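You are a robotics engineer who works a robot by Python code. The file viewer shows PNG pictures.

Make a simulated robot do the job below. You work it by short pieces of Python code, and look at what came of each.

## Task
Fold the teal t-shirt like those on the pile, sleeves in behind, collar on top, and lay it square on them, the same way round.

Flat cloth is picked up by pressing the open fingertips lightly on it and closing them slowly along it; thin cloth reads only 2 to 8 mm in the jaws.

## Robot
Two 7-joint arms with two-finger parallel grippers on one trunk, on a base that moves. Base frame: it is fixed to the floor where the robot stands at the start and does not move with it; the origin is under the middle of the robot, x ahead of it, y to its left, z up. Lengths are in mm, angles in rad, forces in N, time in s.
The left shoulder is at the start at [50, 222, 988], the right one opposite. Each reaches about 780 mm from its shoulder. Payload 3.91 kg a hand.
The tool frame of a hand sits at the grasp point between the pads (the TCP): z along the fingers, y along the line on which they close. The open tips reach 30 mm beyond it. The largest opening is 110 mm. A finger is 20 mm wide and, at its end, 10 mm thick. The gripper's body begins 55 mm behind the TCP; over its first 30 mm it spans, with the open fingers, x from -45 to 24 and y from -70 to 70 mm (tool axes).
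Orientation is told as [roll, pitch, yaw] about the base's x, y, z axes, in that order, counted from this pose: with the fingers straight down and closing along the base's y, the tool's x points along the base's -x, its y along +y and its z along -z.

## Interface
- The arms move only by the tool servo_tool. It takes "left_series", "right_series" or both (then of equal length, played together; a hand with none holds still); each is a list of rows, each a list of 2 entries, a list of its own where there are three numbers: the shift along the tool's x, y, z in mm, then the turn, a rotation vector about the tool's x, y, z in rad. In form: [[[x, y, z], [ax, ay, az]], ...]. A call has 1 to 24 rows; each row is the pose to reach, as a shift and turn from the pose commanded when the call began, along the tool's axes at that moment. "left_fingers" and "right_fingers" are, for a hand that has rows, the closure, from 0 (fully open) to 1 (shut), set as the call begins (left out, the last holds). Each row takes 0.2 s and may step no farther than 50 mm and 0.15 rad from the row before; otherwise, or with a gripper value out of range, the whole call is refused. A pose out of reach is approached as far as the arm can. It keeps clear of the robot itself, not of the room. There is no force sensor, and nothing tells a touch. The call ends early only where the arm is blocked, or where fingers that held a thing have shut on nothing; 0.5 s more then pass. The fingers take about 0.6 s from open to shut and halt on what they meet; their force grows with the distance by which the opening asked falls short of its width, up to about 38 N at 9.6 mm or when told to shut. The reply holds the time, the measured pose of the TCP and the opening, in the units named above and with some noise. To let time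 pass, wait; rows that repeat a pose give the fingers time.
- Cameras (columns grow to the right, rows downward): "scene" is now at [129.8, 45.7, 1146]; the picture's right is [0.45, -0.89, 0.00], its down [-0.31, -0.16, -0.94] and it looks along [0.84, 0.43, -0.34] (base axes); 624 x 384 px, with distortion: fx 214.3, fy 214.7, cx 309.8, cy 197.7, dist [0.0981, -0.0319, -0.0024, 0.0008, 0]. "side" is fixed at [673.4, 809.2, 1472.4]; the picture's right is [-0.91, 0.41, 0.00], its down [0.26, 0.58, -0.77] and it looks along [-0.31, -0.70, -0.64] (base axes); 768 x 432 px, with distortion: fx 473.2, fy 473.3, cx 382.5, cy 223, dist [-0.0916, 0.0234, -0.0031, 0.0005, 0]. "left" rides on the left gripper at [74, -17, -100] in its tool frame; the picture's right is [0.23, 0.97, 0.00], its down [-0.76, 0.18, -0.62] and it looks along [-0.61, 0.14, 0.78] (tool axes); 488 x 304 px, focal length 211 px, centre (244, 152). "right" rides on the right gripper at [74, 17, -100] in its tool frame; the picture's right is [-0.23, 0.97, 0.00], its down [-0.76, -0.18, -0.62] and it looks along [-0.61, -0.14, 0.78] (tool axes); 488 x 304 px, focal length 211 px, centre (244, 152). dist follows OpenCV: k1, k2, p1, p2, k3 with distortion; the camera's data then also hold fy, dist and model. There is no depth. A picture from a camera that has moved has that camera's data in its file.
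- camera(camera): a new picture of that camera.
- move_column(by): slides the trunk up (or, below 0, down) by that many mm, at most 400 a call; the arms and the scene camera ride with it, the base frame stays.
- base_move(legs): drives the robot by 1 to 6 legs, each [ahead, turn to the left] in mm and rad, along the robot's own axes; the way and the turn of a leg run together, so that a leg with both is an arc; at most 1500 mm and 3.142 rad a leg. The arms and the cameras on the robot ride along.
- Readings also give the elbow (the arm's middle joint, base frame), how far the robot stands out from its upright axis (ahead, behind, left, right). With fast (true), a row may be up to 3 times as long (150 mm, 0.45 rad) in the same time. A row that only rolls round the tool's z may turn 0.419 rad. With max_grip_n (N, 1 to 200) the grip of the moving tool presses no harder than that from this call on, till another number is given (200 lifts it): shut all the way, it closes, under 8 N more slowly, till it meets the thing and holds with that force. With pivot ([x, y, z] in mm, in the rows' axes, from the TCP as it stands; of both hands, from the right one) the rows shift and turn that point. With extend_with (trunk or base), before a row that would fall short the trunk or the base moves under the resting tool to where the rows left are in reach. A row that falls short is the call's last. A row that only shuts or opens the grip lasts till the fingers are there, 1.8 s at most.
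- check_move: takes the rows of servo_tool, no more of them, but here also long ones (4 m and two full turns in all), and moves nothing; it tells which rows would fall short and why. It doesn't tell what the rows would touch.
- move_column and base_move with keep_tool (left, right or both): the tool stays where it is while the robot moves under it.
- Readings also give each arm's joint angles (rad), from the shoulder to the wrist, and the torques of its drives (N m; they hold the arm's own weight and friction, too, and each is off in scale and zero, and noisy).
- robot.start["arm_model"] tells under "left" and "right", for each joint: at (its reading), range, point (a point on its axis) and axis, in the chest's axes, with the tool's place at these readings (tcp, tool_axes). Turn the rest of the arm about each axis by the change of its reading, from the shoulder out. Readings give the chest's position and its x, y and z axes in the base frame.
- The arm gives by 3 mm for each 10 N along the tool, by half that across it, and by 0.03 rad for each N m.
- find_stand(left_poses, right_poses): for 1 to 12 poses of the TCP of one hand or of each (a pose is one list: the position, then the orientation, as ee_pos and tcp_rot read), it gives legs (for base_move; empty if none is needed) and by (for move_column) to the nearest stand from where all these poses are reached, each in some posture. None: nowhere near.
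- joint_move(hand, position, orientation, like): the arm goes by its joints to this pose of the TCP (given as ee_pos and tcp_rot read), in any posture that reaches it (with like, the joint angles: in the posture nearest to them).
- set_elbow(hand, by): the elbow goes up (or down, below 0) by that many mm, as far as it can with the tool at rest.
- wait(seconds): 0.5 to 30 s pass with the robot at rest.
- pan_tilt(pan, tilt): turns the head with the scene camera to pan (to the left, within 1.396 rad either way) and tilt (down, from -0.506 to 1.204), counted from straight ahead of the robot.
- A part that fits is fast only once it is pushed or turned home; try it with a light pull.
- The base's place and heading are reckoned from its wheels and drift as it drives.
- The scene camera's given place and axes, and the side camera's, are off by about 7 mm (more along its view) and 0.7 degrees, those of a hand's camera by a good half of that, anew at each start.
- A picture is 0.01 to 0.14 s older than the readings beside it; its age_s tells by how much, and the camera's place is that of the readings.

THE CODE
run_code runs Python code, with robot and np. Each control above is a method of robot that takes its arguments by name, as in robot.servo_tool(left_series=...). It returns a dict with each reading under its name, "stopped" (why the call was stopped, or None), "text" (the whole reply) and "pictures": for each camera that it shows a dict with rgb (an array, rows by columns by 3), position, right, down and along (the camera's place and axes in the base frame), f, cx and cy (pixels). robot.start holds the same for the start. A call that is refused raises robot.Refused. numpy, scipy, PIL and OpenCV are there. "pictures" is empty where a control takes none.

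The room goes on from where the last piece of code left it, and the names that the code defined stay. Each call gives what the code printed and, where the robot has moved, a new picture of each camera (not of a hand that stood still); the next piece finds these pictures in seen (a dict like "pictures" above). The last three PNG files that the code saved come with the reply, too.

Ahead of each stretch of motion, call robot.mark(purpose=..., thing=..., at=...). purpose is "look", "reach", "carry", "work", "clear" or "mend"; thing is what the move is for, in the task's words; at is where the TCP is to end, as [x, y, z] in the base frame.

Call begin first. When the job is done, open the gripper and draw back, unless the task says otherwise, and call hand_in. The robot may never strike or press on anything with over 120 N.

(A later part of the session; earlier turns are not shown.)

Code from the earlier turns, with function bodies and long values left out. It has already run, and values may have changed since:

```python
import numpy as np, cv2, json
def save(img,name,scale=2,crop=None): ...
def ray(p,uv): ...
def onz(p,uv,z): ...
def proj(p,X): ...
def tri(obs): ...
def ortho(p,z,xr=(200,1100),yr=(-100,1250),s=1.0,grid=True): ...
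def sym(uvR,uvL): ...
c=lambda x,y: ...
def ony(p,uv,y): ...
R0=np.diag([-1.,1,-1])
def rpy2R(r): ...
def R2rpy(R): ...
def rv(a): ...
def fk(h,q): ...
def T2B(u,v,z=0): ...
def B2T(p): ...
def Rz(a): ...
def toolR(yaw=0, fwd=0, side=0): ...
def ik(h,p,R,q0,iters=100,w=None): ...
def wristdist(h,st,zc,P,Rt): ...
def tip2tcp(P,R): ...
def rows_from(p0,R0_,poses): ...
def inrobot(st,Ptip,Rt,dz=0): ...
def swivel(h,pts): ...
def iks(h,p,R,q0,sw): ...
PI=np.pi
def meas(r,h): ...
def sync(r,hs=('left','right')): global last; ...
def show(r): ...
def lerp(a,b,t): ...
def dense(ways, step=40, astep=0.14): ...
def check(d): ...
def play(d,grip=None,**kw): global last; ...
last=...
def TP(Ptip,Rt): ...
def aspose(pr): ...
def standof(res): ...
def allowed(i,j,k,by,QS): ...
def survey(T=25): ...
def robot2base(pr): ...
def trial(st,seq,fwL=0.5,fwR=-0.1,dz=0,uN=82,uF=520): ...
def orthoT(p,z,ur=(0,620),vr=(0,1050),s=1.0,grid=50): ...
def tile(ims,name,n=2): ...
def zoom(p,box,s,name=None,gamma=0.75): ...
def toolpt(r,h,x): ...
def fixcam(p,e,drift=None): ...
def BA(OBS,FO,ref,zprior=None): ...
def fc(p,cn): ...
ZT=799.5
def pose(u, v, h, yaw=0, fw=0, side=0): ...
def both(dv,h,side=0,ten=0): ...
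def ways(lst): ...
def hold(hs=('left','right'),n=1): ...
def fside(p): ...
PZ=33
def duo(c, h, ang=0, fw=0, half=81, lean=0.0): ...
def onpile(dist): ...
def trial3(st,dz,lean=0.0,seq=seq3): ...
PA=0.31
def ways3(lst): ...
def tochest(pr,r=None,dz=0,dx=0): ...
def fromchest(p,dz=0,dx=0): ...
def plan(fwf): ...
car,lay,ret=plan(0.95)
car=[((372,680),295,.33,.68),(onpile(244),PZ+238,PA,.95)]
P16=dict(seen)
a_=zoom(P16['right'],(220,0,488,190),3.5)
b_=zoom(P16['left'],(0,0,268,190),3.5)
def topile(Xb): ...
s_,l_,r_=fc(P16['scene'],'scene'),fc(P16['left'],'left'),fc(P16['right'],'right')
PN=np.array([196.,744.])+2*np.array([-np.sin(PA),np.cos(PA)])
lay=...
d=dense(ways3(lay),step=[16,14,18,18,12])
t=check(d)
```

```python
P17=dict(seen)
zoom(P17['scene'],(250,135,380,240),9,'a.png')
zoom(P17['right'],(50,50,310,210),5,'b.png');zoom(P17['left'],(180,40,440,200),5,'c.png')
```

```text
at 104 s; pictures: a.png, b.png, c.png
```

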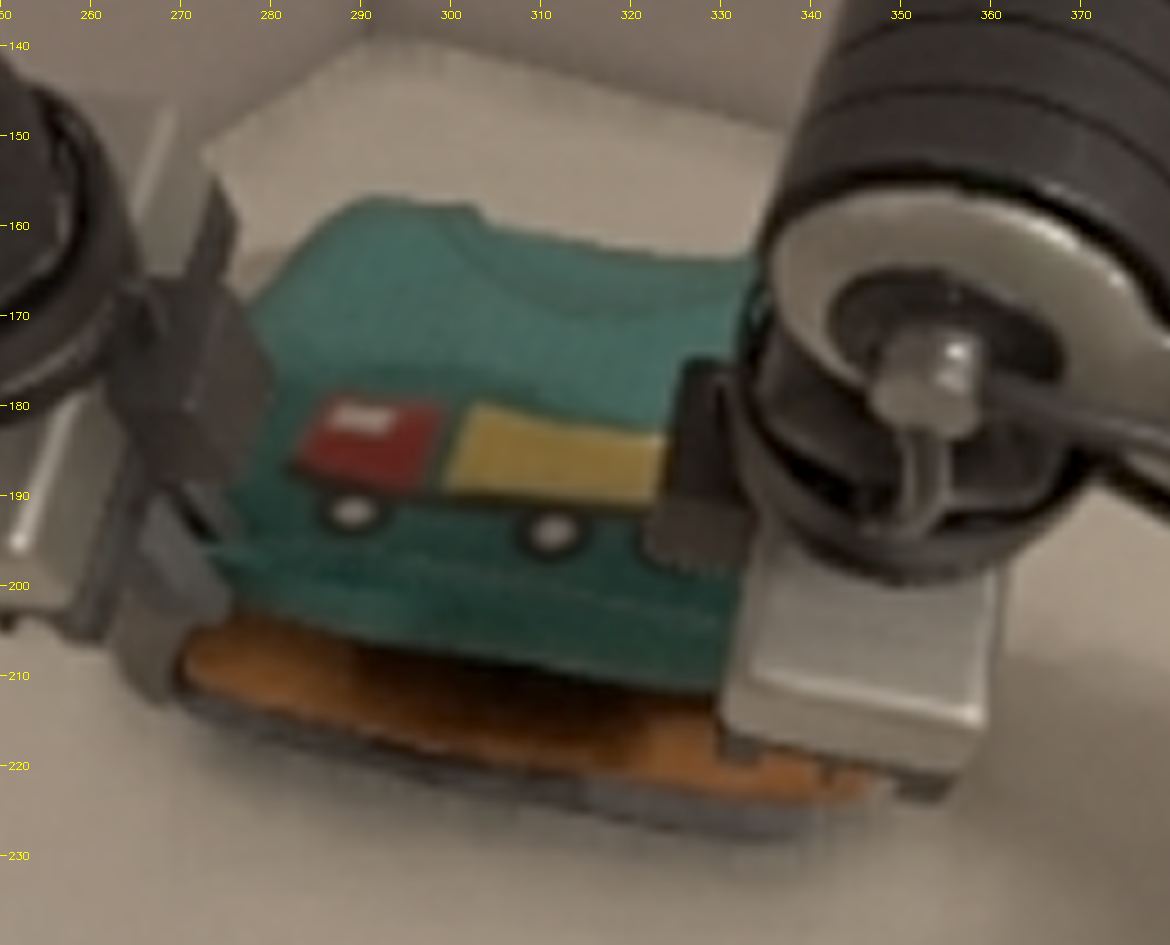

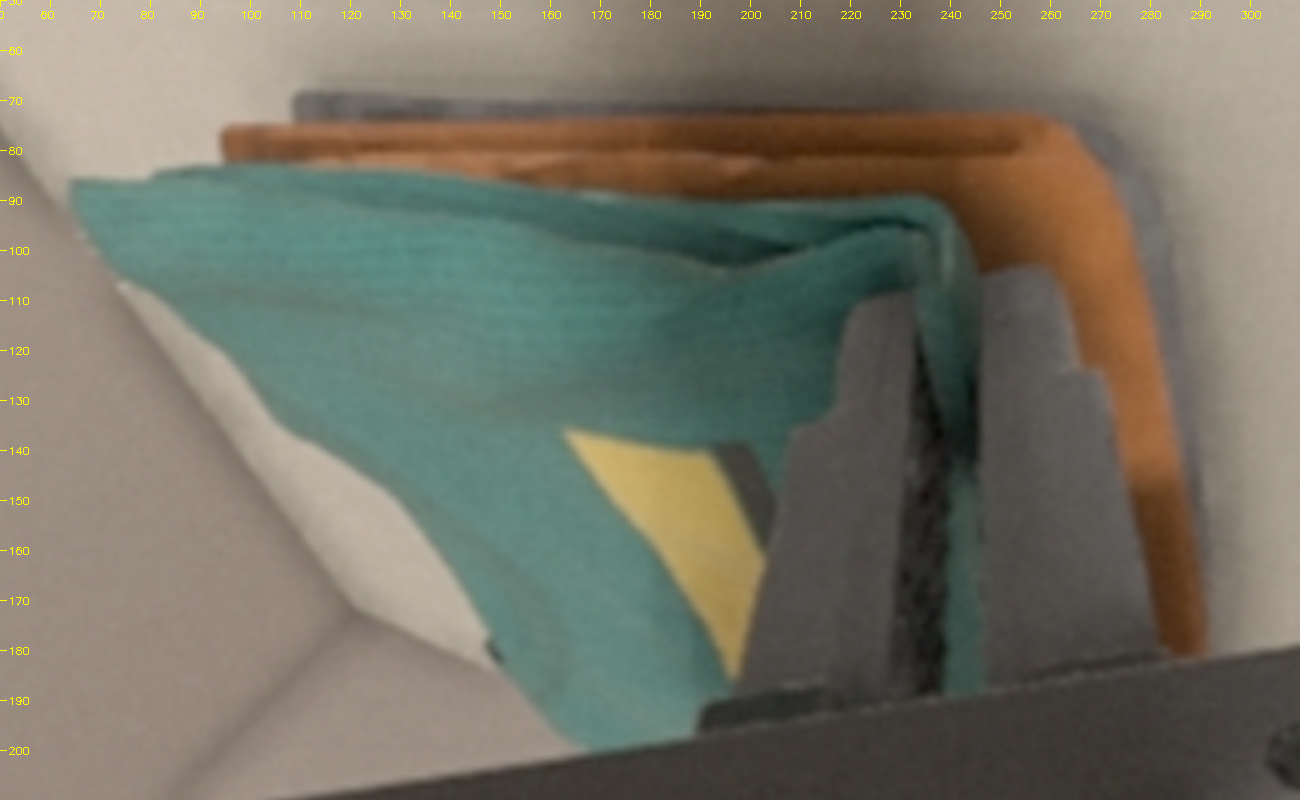

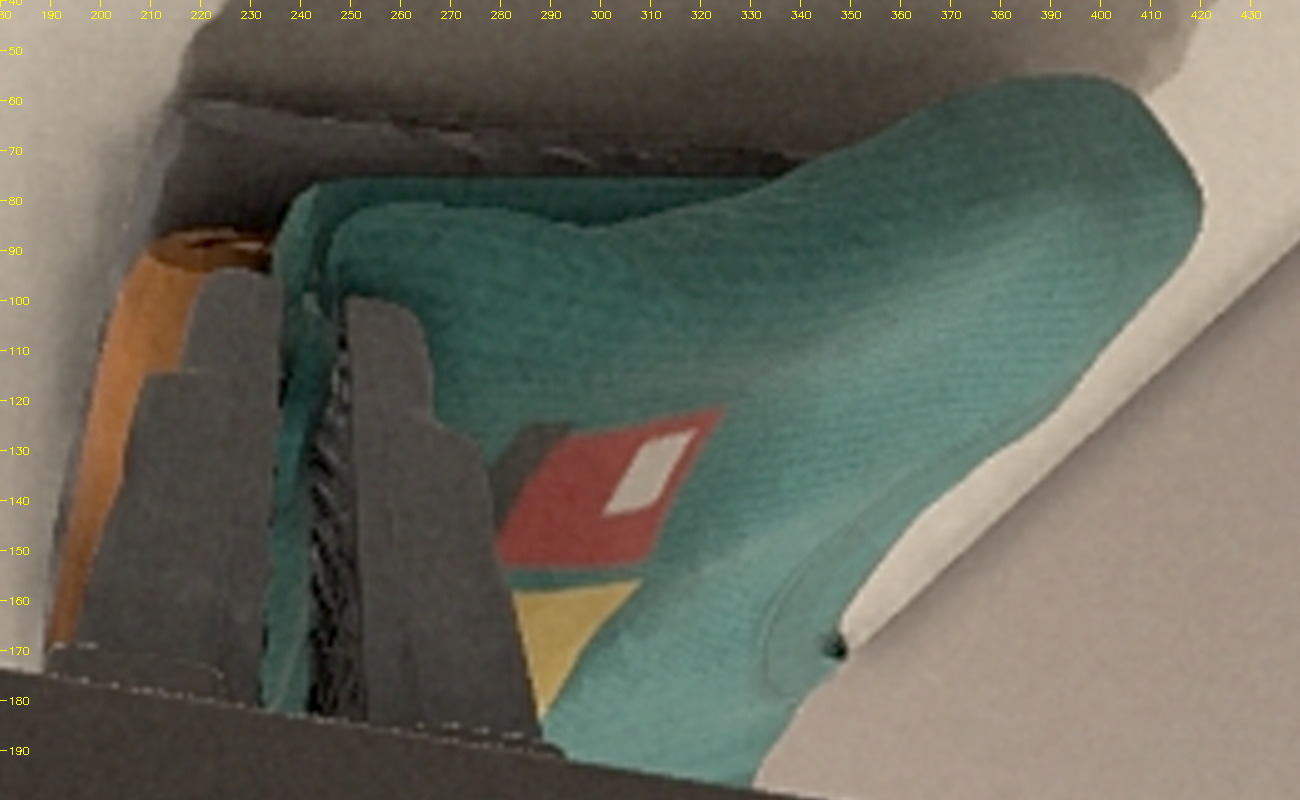

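```python
s_,l_,r_=fc(P17['scene'],'scene'),fc(P17['left'],'left'),fc(P17['right'],'right')
for n,o in dict(neckL=[(s_,(302.3,157.8)),(r_,(149,180))],neckL2=[(s_,(302.3,157.8)),(l_,(392,120))],neckR=[(r_,(106,135)),(l_,(348,170))],shL=[(s_,(290,157.3)),(l_,(417,75))],
   cab=[(s_,(286.5,179.5)),(l_,(324.5,121.5))],trailerTL=[(s_,(302.7,179.7)),(l_,(308,156))],
   orNL=[(s_,(270.5,209)),(l_,(210,90))],orNR=[(s_,(346,222.5)),(r_,(263,77))],grNL=[(s_,(269.5,211)),(l_,(215,62))]).items():
    Xp,e=tri(o);print(n,topile(Xp),e)
for z in [30,40,50,60]:
    print(z,'orFR',topile(onz(r_,(94.5,76),ZT+z)),'teal shR',topile(onz(r_,(64,86.5),ZT+z)),'hemR',topile(onz(r_,(81,85),ZT+z)),'teal NR',topile(onz(r_,(236,90),ZT+z)),'L bulge',topile(onz(l_,(396,54.5),ZT+z)),'L lower',topile(onz(l_,(300,75.5),ZT+z)),'L mid',topile(onz(l_,(300,86),ZT+z)))
print('grey left edge',topile(onz(l_,(217,60),ZT+5)),topile(onz(l_,(340,71),ZT+5)),'grey right',topile(onz(r_,(109,69),ZT+5)),topile(onz(r_,(262,70),ZT+5)))
tile([orthoT(p,ZT+55,(130,520),(590,950),1.5) for p in [s_,l_,r_]],'c.png',3)
```

```text
neckL [234.  62.  52.] [0.3, 0.3]
neckL2 [223.  59.  58.] [0.5, 0.5]
neckR [231. -38.  55.] [1.5, 1.5]
shL [244. 106.  40.] [2.0, 2.0]
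cab [100.  71.  60.] [1.3, 1.3]
trailerTL [105.  28.  62.] [0.3, 0.3]
orNL [ 6. 84. 32.] [0.8, 0.8]
orNR [ 12. -99.  28.] [1.4, 1.4]
grNL [17. 94. 12.] [2.4, 2.4]
30 orFR [ 214. -104.   30.] teal shR [302. -91.  30.] hemR [257. -93.  30.] teal NR [ 37. -89.  30.] L bulge [194. 121.  30.] L lower [83. 96. 30.] L mid [88. 87. 30.]
40 orFR [ 193. -109.   40.] teal shR [275. -97.  40.] hemR [233. -99.  40.] teal NR [ 30. -94.  40.] L bulge [175. 124.  40.] L lower [ 73. 101.  40.] L mid [78. 92. 40.]
50 orFR [ 173. -113.   50.] teal shR [ 247. -103.   50.] hemR [ 209. -104.   50.] teal NR [  23. -100.   50.] L bulge [156. 127.  50.] L lower [ 63. 106.  50.] L mid [67. 98. 50.]
60 orFR [ 152. -118.   60.] teal shR [ 220. -108.   60.] hemR [ 185. -110.   60.] teal NR [  16. -106.   60.] L bulge [138. 129.  60.] L lower [ 53. 111.  60.] L mid [ 57. 103.  60.]
grey left edge [19. 95.  5.] [161.  91.   5.] grey right [ 224. -101.    5.] [ 24. -92.   5.]
at 104 s; pictures: c.png
```

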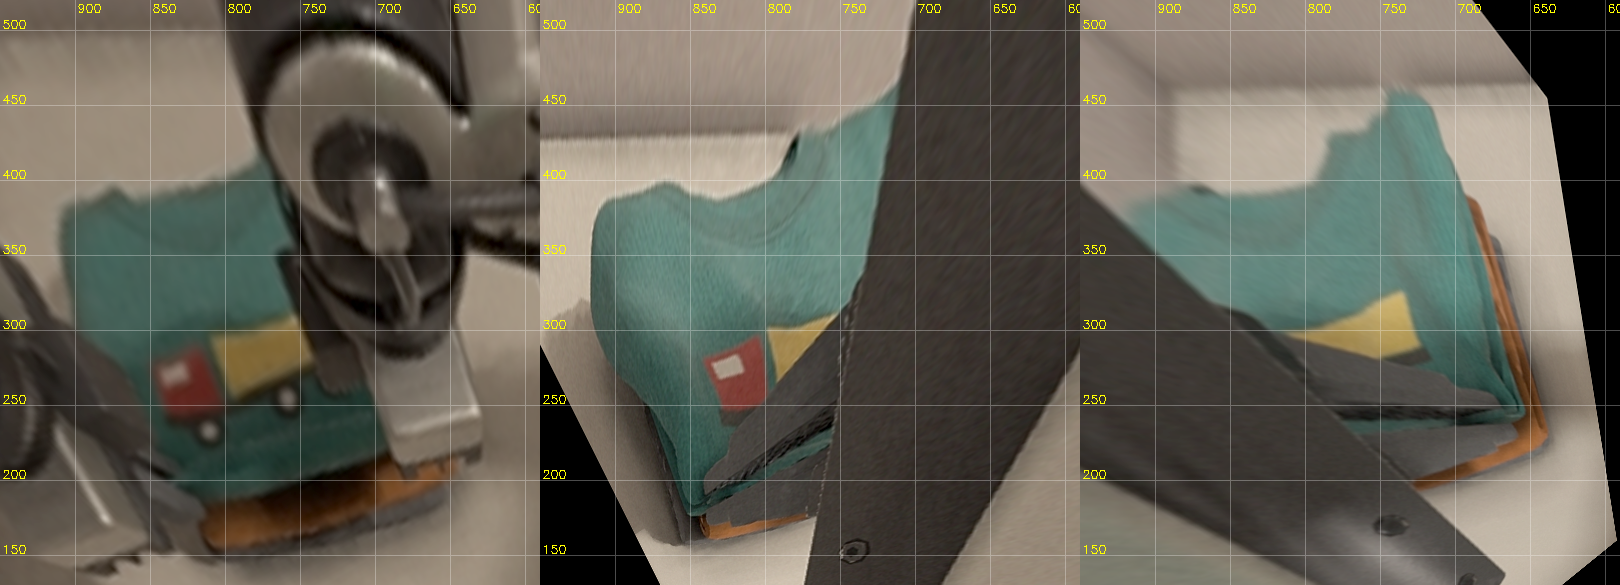

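```python
nP=np.array([-np.sin(PA),np.cos(PA)])
def op(dist,lat): return onpile(dist)+lat*nP
adj=[(op(19,-6),PZ+26,PA,.45)]
rel=[(op(19,-6),PZ+26,PA,.45),(op(19,-6),PZ+26,PA,.45),(op(10,-6),PZ+40,PA,.45),(op(2,-6),PZ+62,PA,.45),(op(2,-6),PZ+125,PA,.45)]
t=check(dense(ways3(adj+rel),step=20));print(t)
if 'every row' in t:
    robot.mark(purpose='carry',thing='teal t-shirt, onto the pile',at=ways3(adj)['left'][0][0].tolist())
    r=play(dense(ways3(adj),step=6));show(r)
    robot.mark(purpose='clear',thing='teal t-shirt',at=ways3(rel)['left'][-1][0].tolist())
    r=play(dense(ways3(rel),step=[20,20,17,24,32]),{'left':1-28/110,'right':1-28/110});show(r)
```

```text
every row is in reach
t 105.5 stopped None base [100.7, 408.3, 0.76] chest [100.1, 404.7, 1067.1] out [550.0, 290.0, 440.0, 400.0]
left tcp [412.1 825.8 887.2] tipT [190.4 823.7 860.2] err [ 0.2 -0.4  1. ] [0. 0. 0.] w 6.4 
    q [1.798, 0.585, -1.89, 1.768, 1.372, -1.028, -0.543] elbT [-149.  954. 1119.] tq [11.69, -0.68, 5.53, -1.24, -0.26, 0.07, 0.07]
right tcp [496.8 680.9 885.8] tipT [239.5 668.2 858.9] err [-0.8  0.1 -0.4] [0. 0. 0.] w 6.7 
    q [1.215, 0.449, -1.197, 1.885, -2.276, 1.749, 3.009] elbT [218. 351. 978.] tq [13.49, 0.44, 5.27, 1.78, -0.34, 0.08, 0.0]
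t 112.6 stopped None base [100.7, 408.3, 0.76] chest [100.1, 404.6, 1067.4] out [540.0, 290.0, 440.0, 380.0]
left tcp [397.3 817.6 985. ] tipT [174.1 818.9 958. ] err [ 0.1  0.  -0.2] [0. 0. 0.] w 28.4 
    q [1.963, 0.627, -1.773, 1.801, 1.567, -1.204, -0.613] elbT [-169.  953. 1160.] tq [10.65, -0.53, 5.35, -1.93, -0.32, 0.31, 0.05]
right tcp [482.8 671.9 985.3] tipT [223.9 662.6 958.4] err [-0.2 -0.3  0.1] [0. 0. 0.] w 27.8 
    q [1.358, 0.375, -1.025, 1.899, -2.122, 1.986, 3.009] elbT [ 224.  377. 1018.] tq [12.9, 0.56, 5.18, 1.07, -0.48, -0.11, -0.04]
at 113 s; pictures: scene, right, left, side
```

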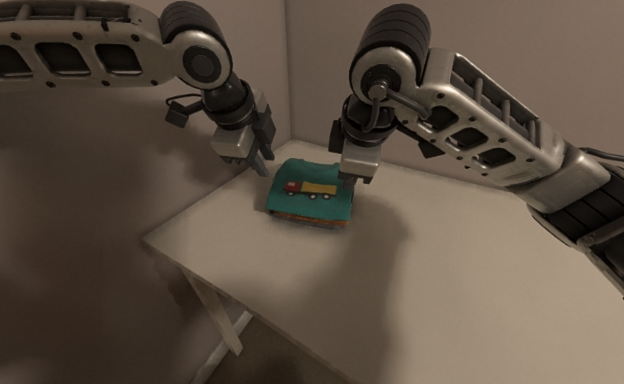

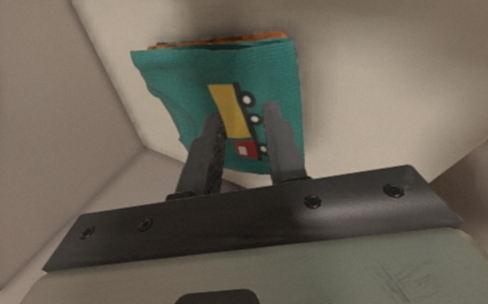

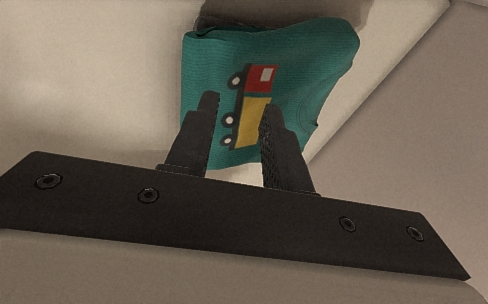

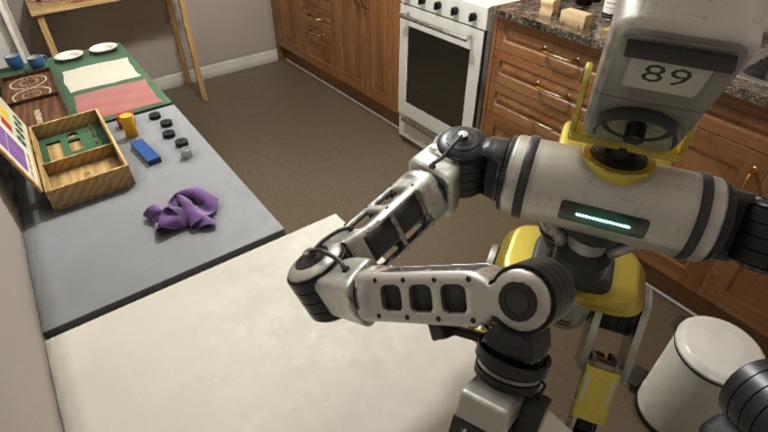

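```python
P18=dict(seen)
s_,l_,r_=fc(P18['scene'],'scene'),fc(P18['left'],'left'),fc(P18['right'],'right')
zoom(P18['scene'],(250,135,380,240),9,'a.png')
a_=zoom(P18['right'],(115,0,325,190),4);b_=zoom(P18['left'],(165,0,375,190),4);tile([a_,b_],'b.png')
def outline(im,s,ur,vr):
    pts=[op(0,-100),op(0,94),op(222,97),op(222,-99),op(0,-100)]
    q=np.array([[(vr[1]-p[1])*s,(ur[1]-p[0])*s] for p in pts]).round().astype('i4');cv2.polylines(im,[q],False,(255,60,60),1);return im
tile([outline(orthoT(p,ZT+54,(130,520),(590,950),1.5),1.5,(130,520),(590,950)) for p in [s_,l_,r_]],'c.png',3)
```

```text
at 113 s; pictures: a.png, b.png, c.png
```

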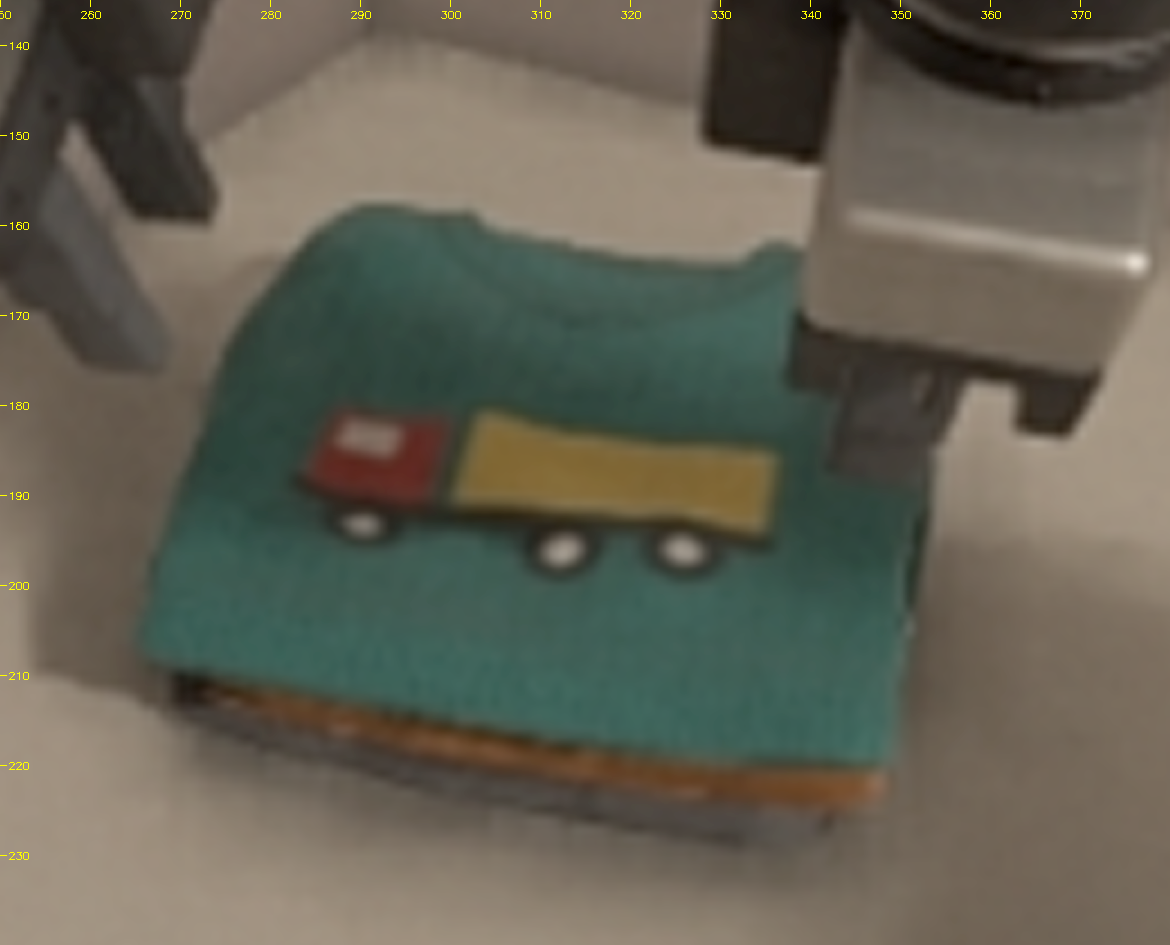

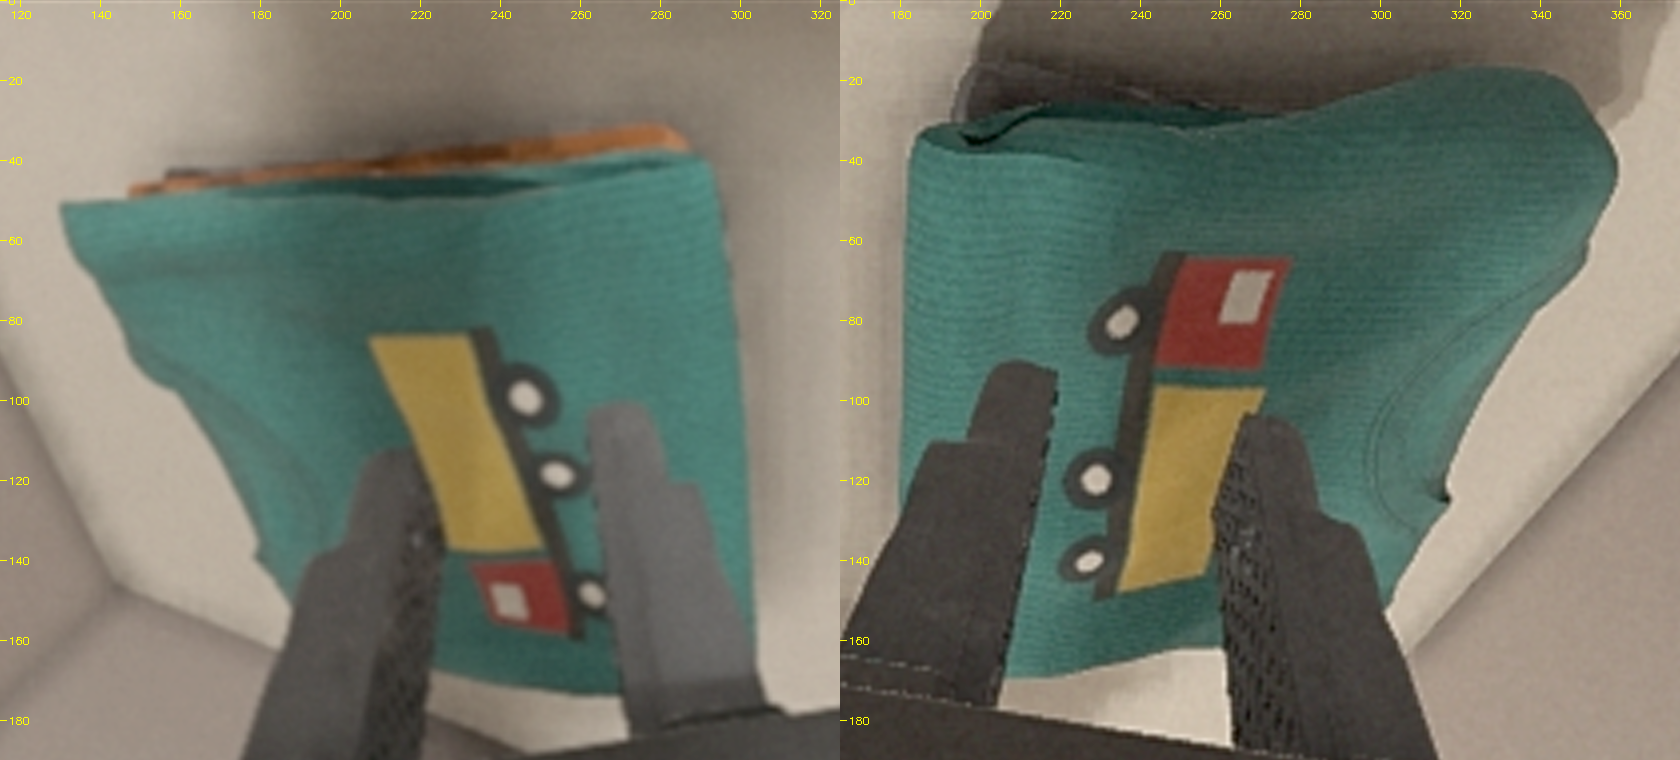

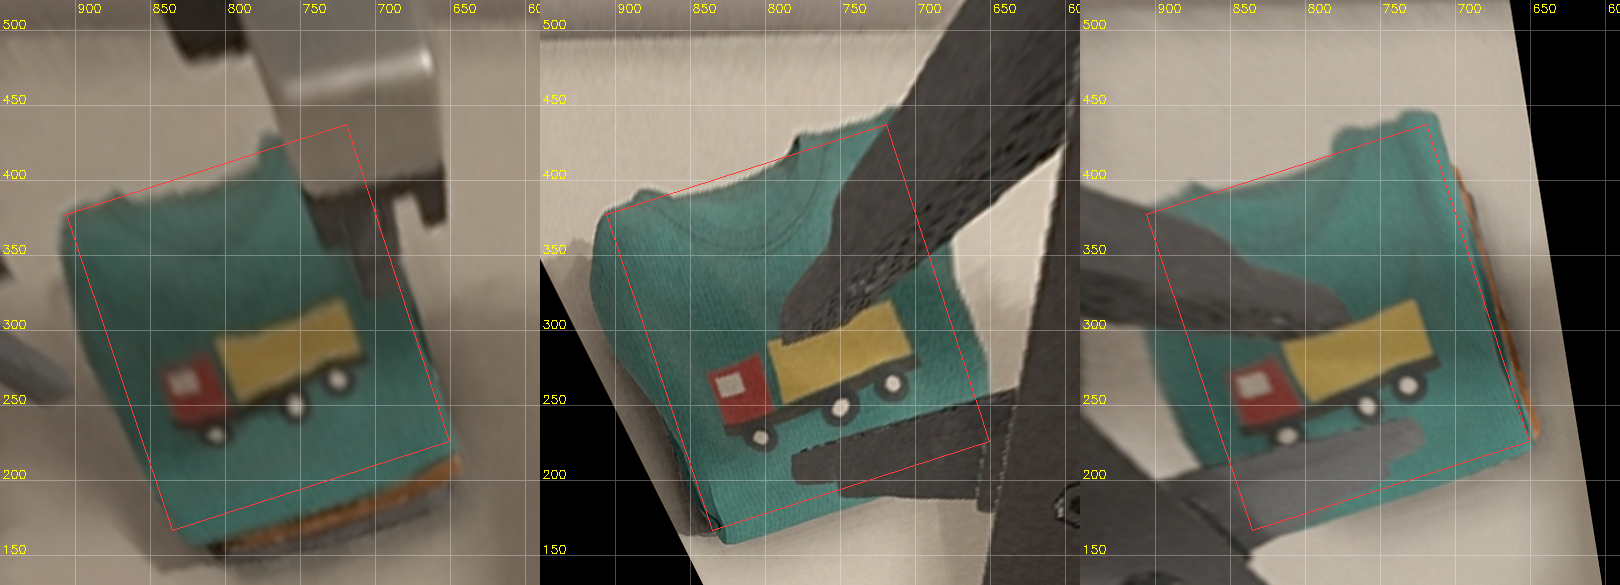

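```python
print('wall corner',B2T(onz(s_,(291,138),ZT)).round(),'table NL',B2T(onz(s_,(140,238),ZT)).round(),B2T(onz(s_,(215,188),ZT)).round())
def patpose(dist,lat,h,fw=0.42,lean=0.03):
    R=Rz(PA)@rv([0,-fw,0])@rv([-lean,0,0])@Rz(-PI/2)@R0
    return TP(np.r_[op(dist,lat),ZT+h],R)
pat=[patpose(110,128,110),patpose(172,142,62),patpose(178,140,43),patpose(178,105,43)]
out=[patpose(176,122,50),patpose(160,125,100)]
print(check(dense({'left':pat+out},step=30)))
q=np.array(last['left_joint angles'])
for pr in pat+out:
    p,R=tochest(pr);q,e,pts=iks('left',p,R,q,0.0)
    cam=pr[0]+pr[1]@np.array([96,-17,-100.]);print('cam',B2T(cam).round(),'elbow',B2T(fromchest(pts[3])).round(),round(e,1))
# bulge from two left-camera views
l0=fc(P17['left'],'left')
for a,b in [((396,54.5),(328,16.5)),((420.5,80),(359.5,42))]:
    Xp,e=tri([(l0,a),(l_,b)]);print(topile(Xp),e)
```

```text
wall corner [ 591. 1054.  800.] table NL [ -19. 1035.  800.] [ 190. 1046.  800.]
every row is in reach
cam [ 167.  976. 1019.] elbow [-109.  933. 1089.] 0.0
cam [ 221. 1008.  971.] elbow [ -59.  884. 1065.] 0.0
cam [ 228. 1008.  952.] elbow [ -51.  874. 1055.] 0.0
cam [238. 975. 952.] elbow [ -42.  861. 1055.] 0.0
cam [231. 990. 959.] elbow [ -49.  872. 1059.] 0.0
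cam [ 215.  988. 1009.] elbow [ -66.  892. 1084.] 0.0
[146. 126.  56.] [2.7, 2.7]
[223. 104.  52.] [2.3, 2.3]
at 113 s; pictures: scene, side
```

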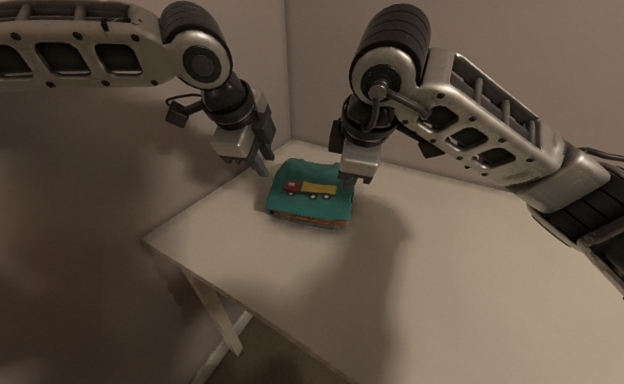

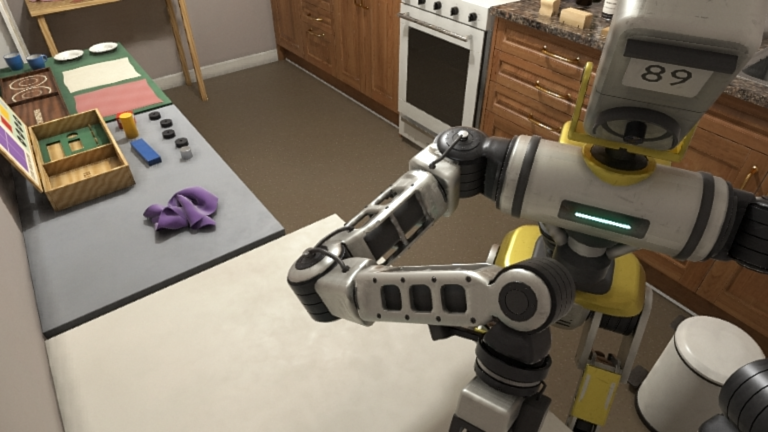

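```python
app=[patpose(110,130,108),patpose(166,144,62),patpose(172,142,39)]
push=[patpose(172,120,40),patpose(172,105,43)]
out=[patpose(170,122,48),patpose(150,124,105)]
d1=dense({'left':app},step=[32,28,14])
robot.mark(purpose='reach',thing='teal t-shirt, overhanging left edge',at=app[-1][0].tolist())
r=play(d1,{'left':1-14/110})
robot.mark(purpose='work',thing='teal t-shirt, square the left edge on the pile',at=push[-1][0].tolist())
r=play(dense({'left':push},step=6));show(r)
P19={k:robot.camera(camera=k)['pictures'][k] for k in ['scene','left','right']}
a_=zoom(P19['right'],(115,0,325,190),4);b_=zoom(P19['left'],(100,0,310,190),4);tile([a_,b_],'b.png')
zoom(P19['scene'],(250,135,380,240),7,'a.png')
```

```text
t 116.7 stopped None base [100.7, 408.3, 0.76] chest [100.1, 404.6, 1067.7] out [710.0, 290.0, 310.0, 380.0]
left tcp [530.5 928.5 869.5] tipT [327.4 898.8 842.1] err [ 0.2  0.5 -0.4] [-0.    0.    0.01] w 13.3 
    q [1.606, 0.141, -1.794, 0.728, 1.63, -1.051, -1.185] elbT [ -46.  868. 1074.] tq [15.55, -0.31, 3.43, -0.94, -0.02, 0.22, 0.08]
right tcp [482.8 671.8 985.1] tipT [223.8 662.5 958.2] err [-0.2 -0.4 -0.1] [0. 0. 0.] w 27.8 
    q [1.36, 0.377, -1.028, 1.899, -2.121, 1.983, 3.011] elbT [ 224.  377. 1019.] tq [13.26, 0.31, 5.26, 1.04, -0.44, -0.1, -0.03]
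at 117 s; pictures: scene, left, side, b.png, a.png
```

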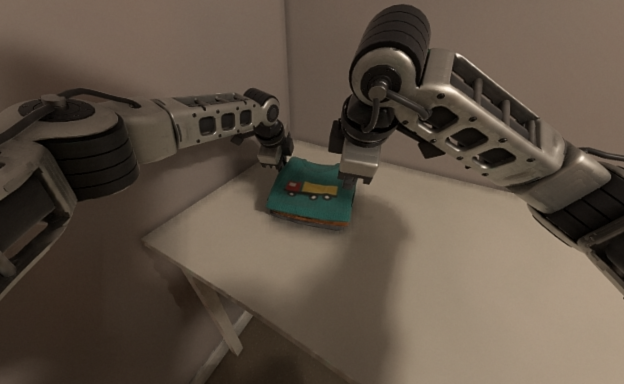

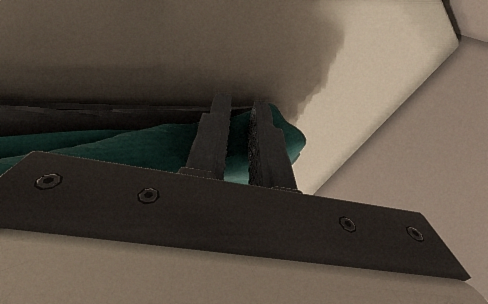

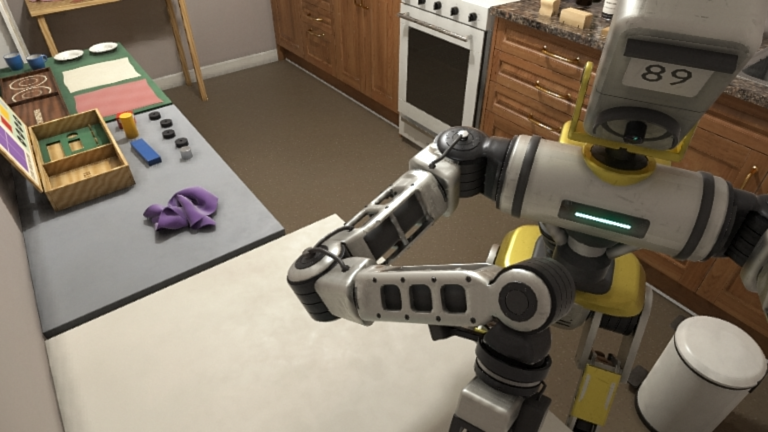

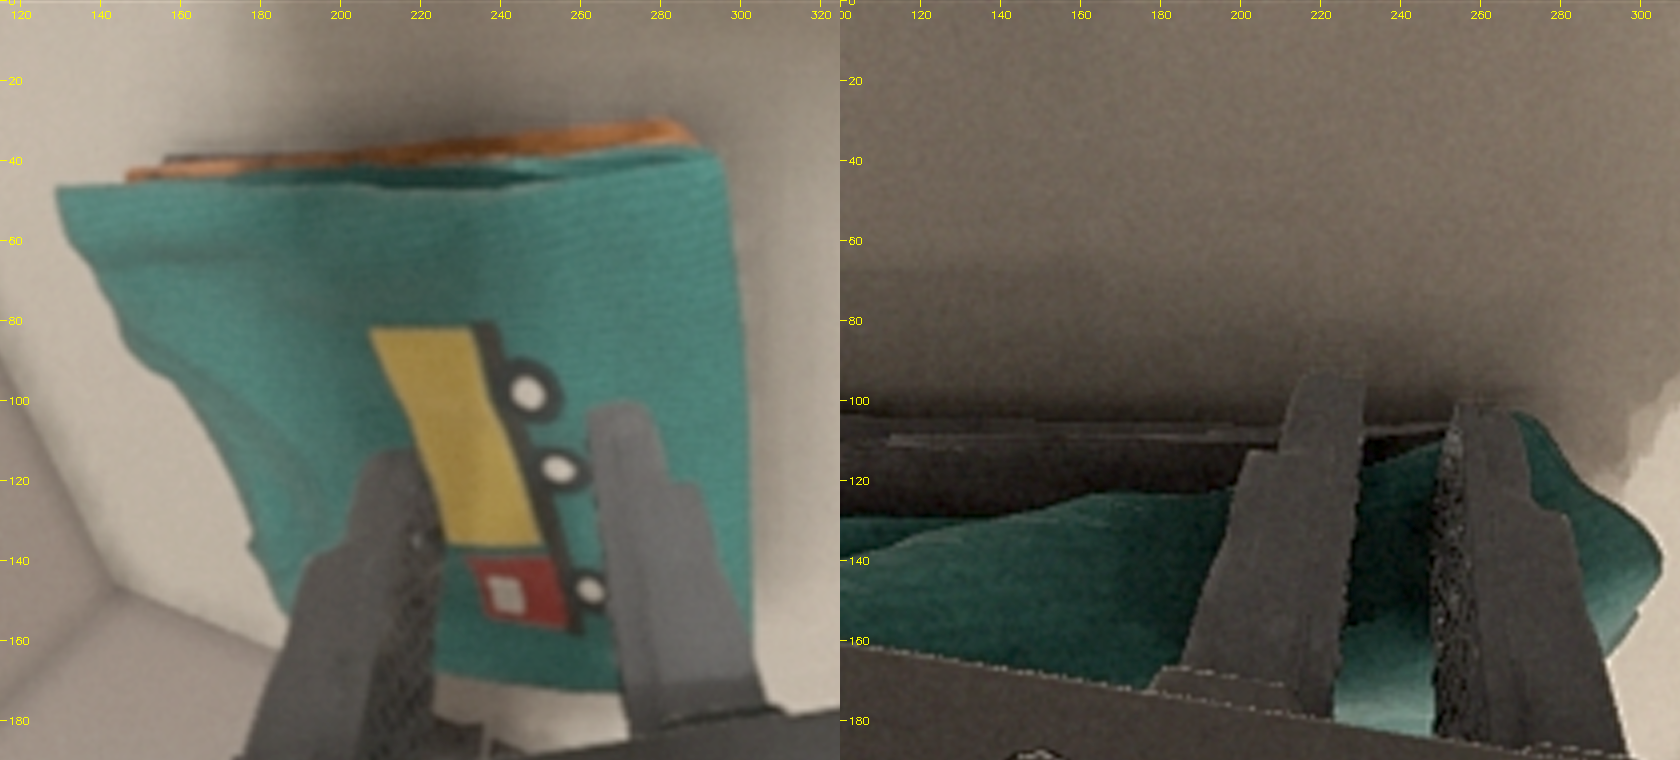

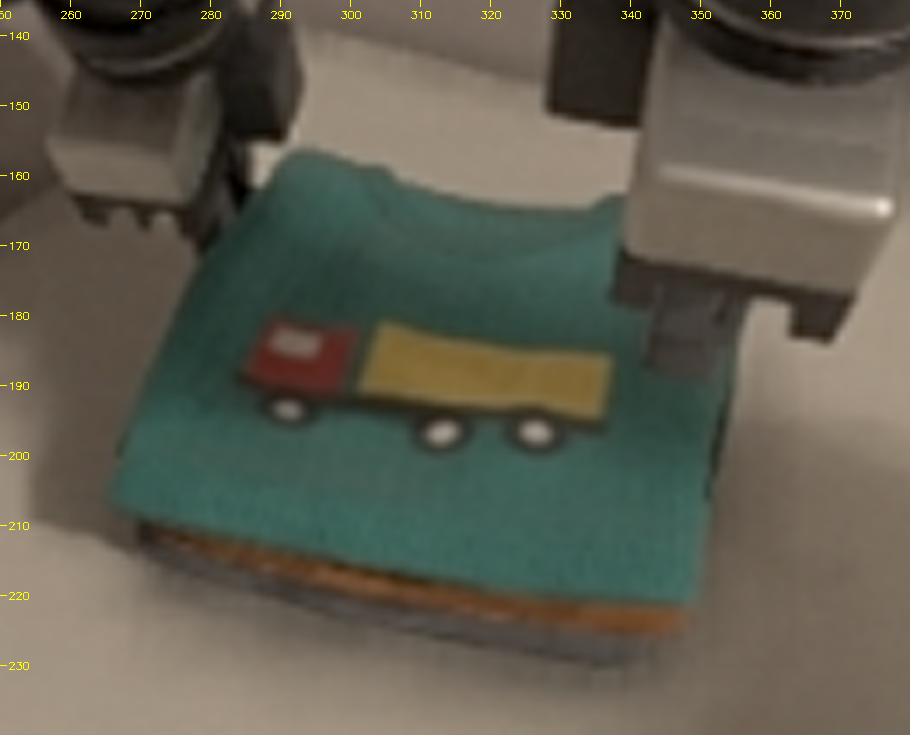

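```python
out=[patpose(170,124,46),patpose(160,130,80),patpose(90,105,150,0.42,0.06)]
robot.mark(purpose='clear',thing='teal t-shirt',at=out[-1][0].tolist())
d=dense({'left':out},step=[10,20,34]);print(check(d))
r=play(d);show(r)
P20={k:robot.camera(camera=k)['pictures'][k] for k in ['scene','left','right']}
s_,l_,r_=fc(P20['scene'],'scene'),fc(P20['left'],'left'),fc(P20['right'],'right')
zoom(P20['scene'],(250,135,380,240),8,'a.png')
a_=zoom(P20['right'],(115,0,325,190),4);b_=zoom(P20['left'],(120,0,330,190),4);tile([a_,b_],'b.png')
tile([outline(orthoT(p,ZT+54,(130,520),(590,950),1.5),1.5,(130,520),(590,950)) for p in [s_,l_,r_]],'c.png',3)
```

```text
every row is in reach
t 118.7 stopped None base [100.7, 408.3, 0.76] chest [100.2, 404.7, 1066.6] out [630.0, 290.0, 400.0, 380.0]
left tcp [458.7 887.6 977.3] tipT [248.5 874.  949.9] err [-0.6  0.4  0.5] [0. 0. 0.] w 13.3 
    q [1.873, 0.452, -1.773, 1.328, 1.646, -1.201, -0.923] elbT [-121.  929. 1145.] tq [13.06, -0.69, 5.32, -1.89, -0.03, 0.21, 0.0]
right tcp [482.9 671.9 985.1] tipT [224.  662.5 958.2] err [-0.1 -0.3 -0.1] [ 0.  0. -0.] w 27.8 
    q [1.361, 0.375, -1.026, 1.897, -2.119, 1.984, 3.011] elbT [ 224.  377. 1018.] tq [13.69, -0.17, 5.09, 1.1, -0.47, -0.07, -0.01]
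at 119 s; pictures: scene, left, side, a.png, b.png, c.png
```

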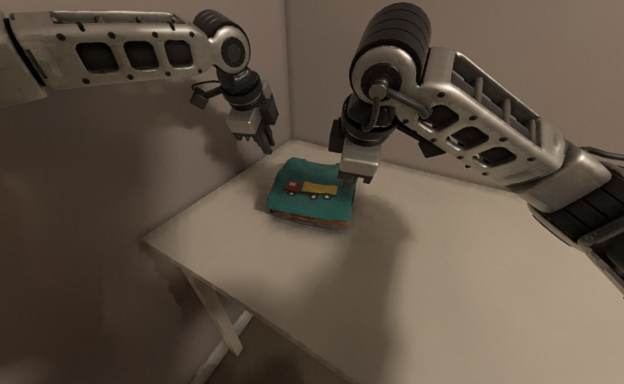

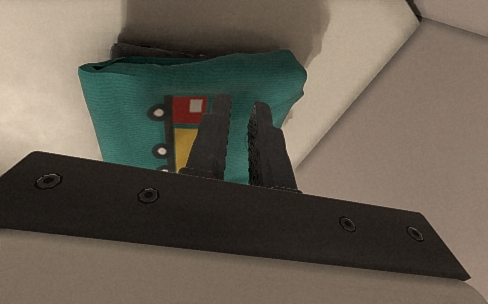

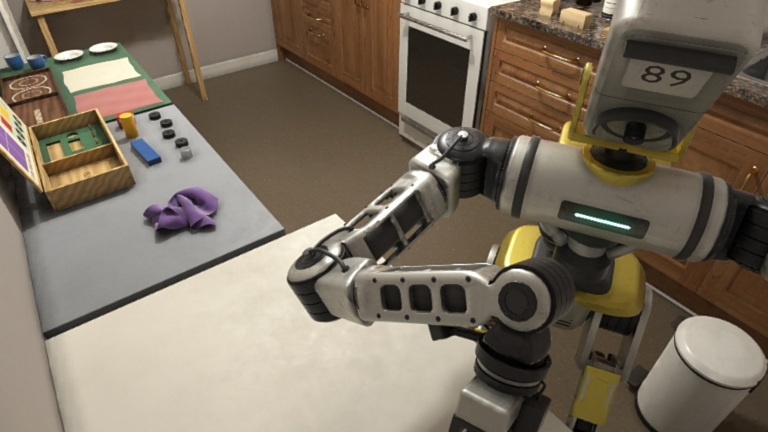

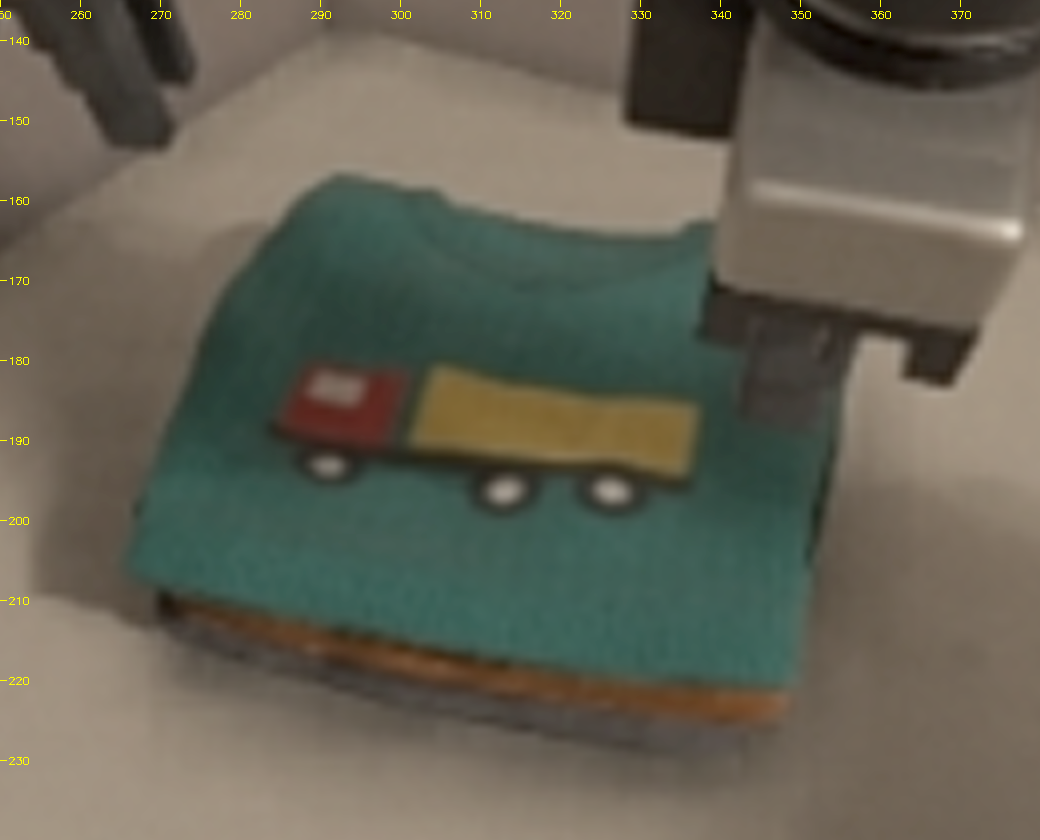

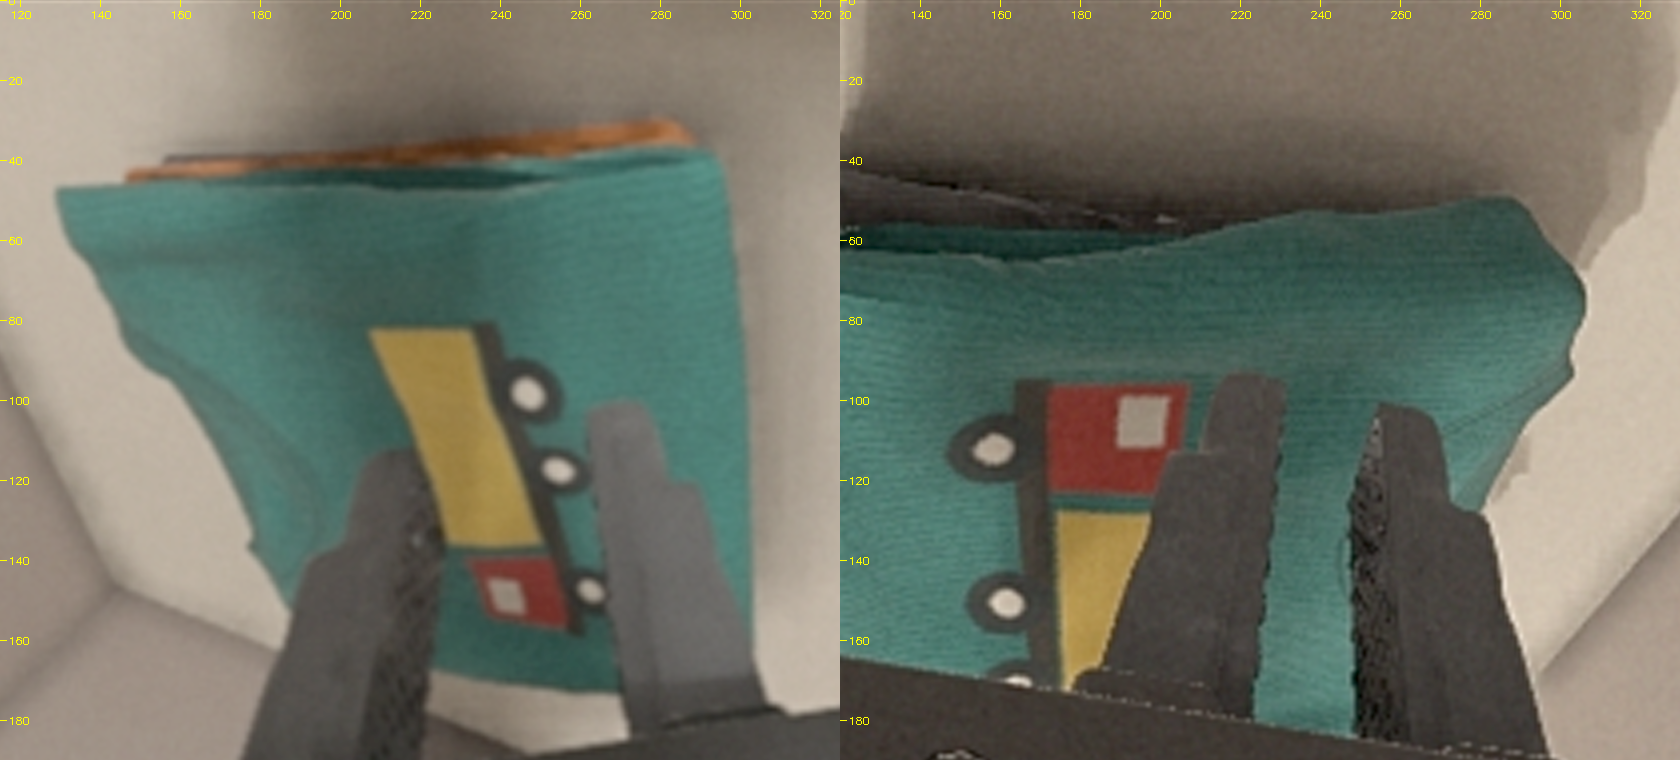

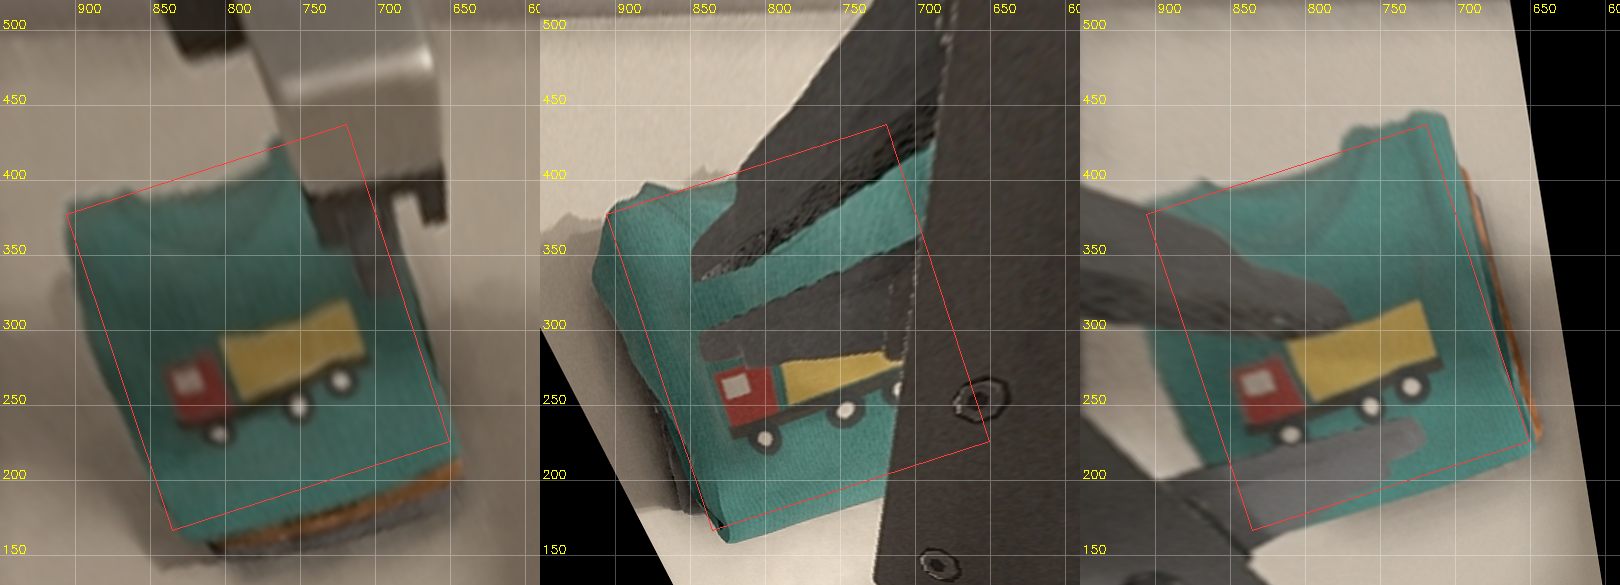

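```python
for n,o in dict(shL=[(s_,(292,157)),(l_,(306,74))],neckL=[(s_,(304.5,158.7)),(l_,(303,93.5)),(r_,(177,136.5))],w1=[(s_,(291,193.2)),(l_,(158.3,112)),(r_,(262.5,147.5))],w2=[(s_,(313,196.3)),(l_,(161.7,150.5)),(r_,(254.7,117.5))],w3=[(s_,(326.3,196.3)),(r_,(247,98.3))],
  cabTL=[(s_,(288,180)),(l_,(207.5,96))],trTR=[(s_,(337.3,185.5)),(r_,(207,82.5))],trTL=[(s_,(304,180.7)),(r_,(226,136))],NL=[(s_,(266,206.5)),(l_,(79,68))],NR=[(s_,(349.5,220)),(r_,(293,38))]).items():
    Xp,e=tri(o);print(n,topile(Xp),e)
print('shR',[topile(onz(r_,(129,46.5),ZT+z)).tolist() for z in (45,55,65)])
print('bulge',[topile(onz(l_,(287,49.5),ZT+z)).tolist() for z in (30,40,50,60)])
zoom(P20['left'],(60,0,340,190),5,'a.png',gamma=0.55)
```

```text
shL [224.  93.  54.] [0.5, 0.5]
neckL [243.  60.  44.] [2.3, 0.9, 1.9]
w1 [48. 44. 58.] [1.2, 1.4, 2.2]
w2 [ 50. -11.  58.] [1.3, 1.0, 2.0]
w3 [ 52. -43.  62.] [1.5, 1.5]
cabTL [96. 66. 60.] [0.6, 0.6]
trTR [106. -63.  60.] [1.6, 1.6]
trTL [106.  25.  61.] [2.4, 2.4]
NL [-11.  86.  55.] [0.4, 0.4]
NR [  -7. -104.   54.] [1.5, 1.5]
shR [[235.0, -111.0, 45.0], [221.0, -114.0, 55.0], [207.0, -116.0, 65.0]]
bulge [[201.0, 112.0, 30.0], [193.0, 115.0, 40.0], [186.0, 118.0, 50.0], [178.0, 121.0, 60.0]]
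at 119 s; pictures: a.png
```

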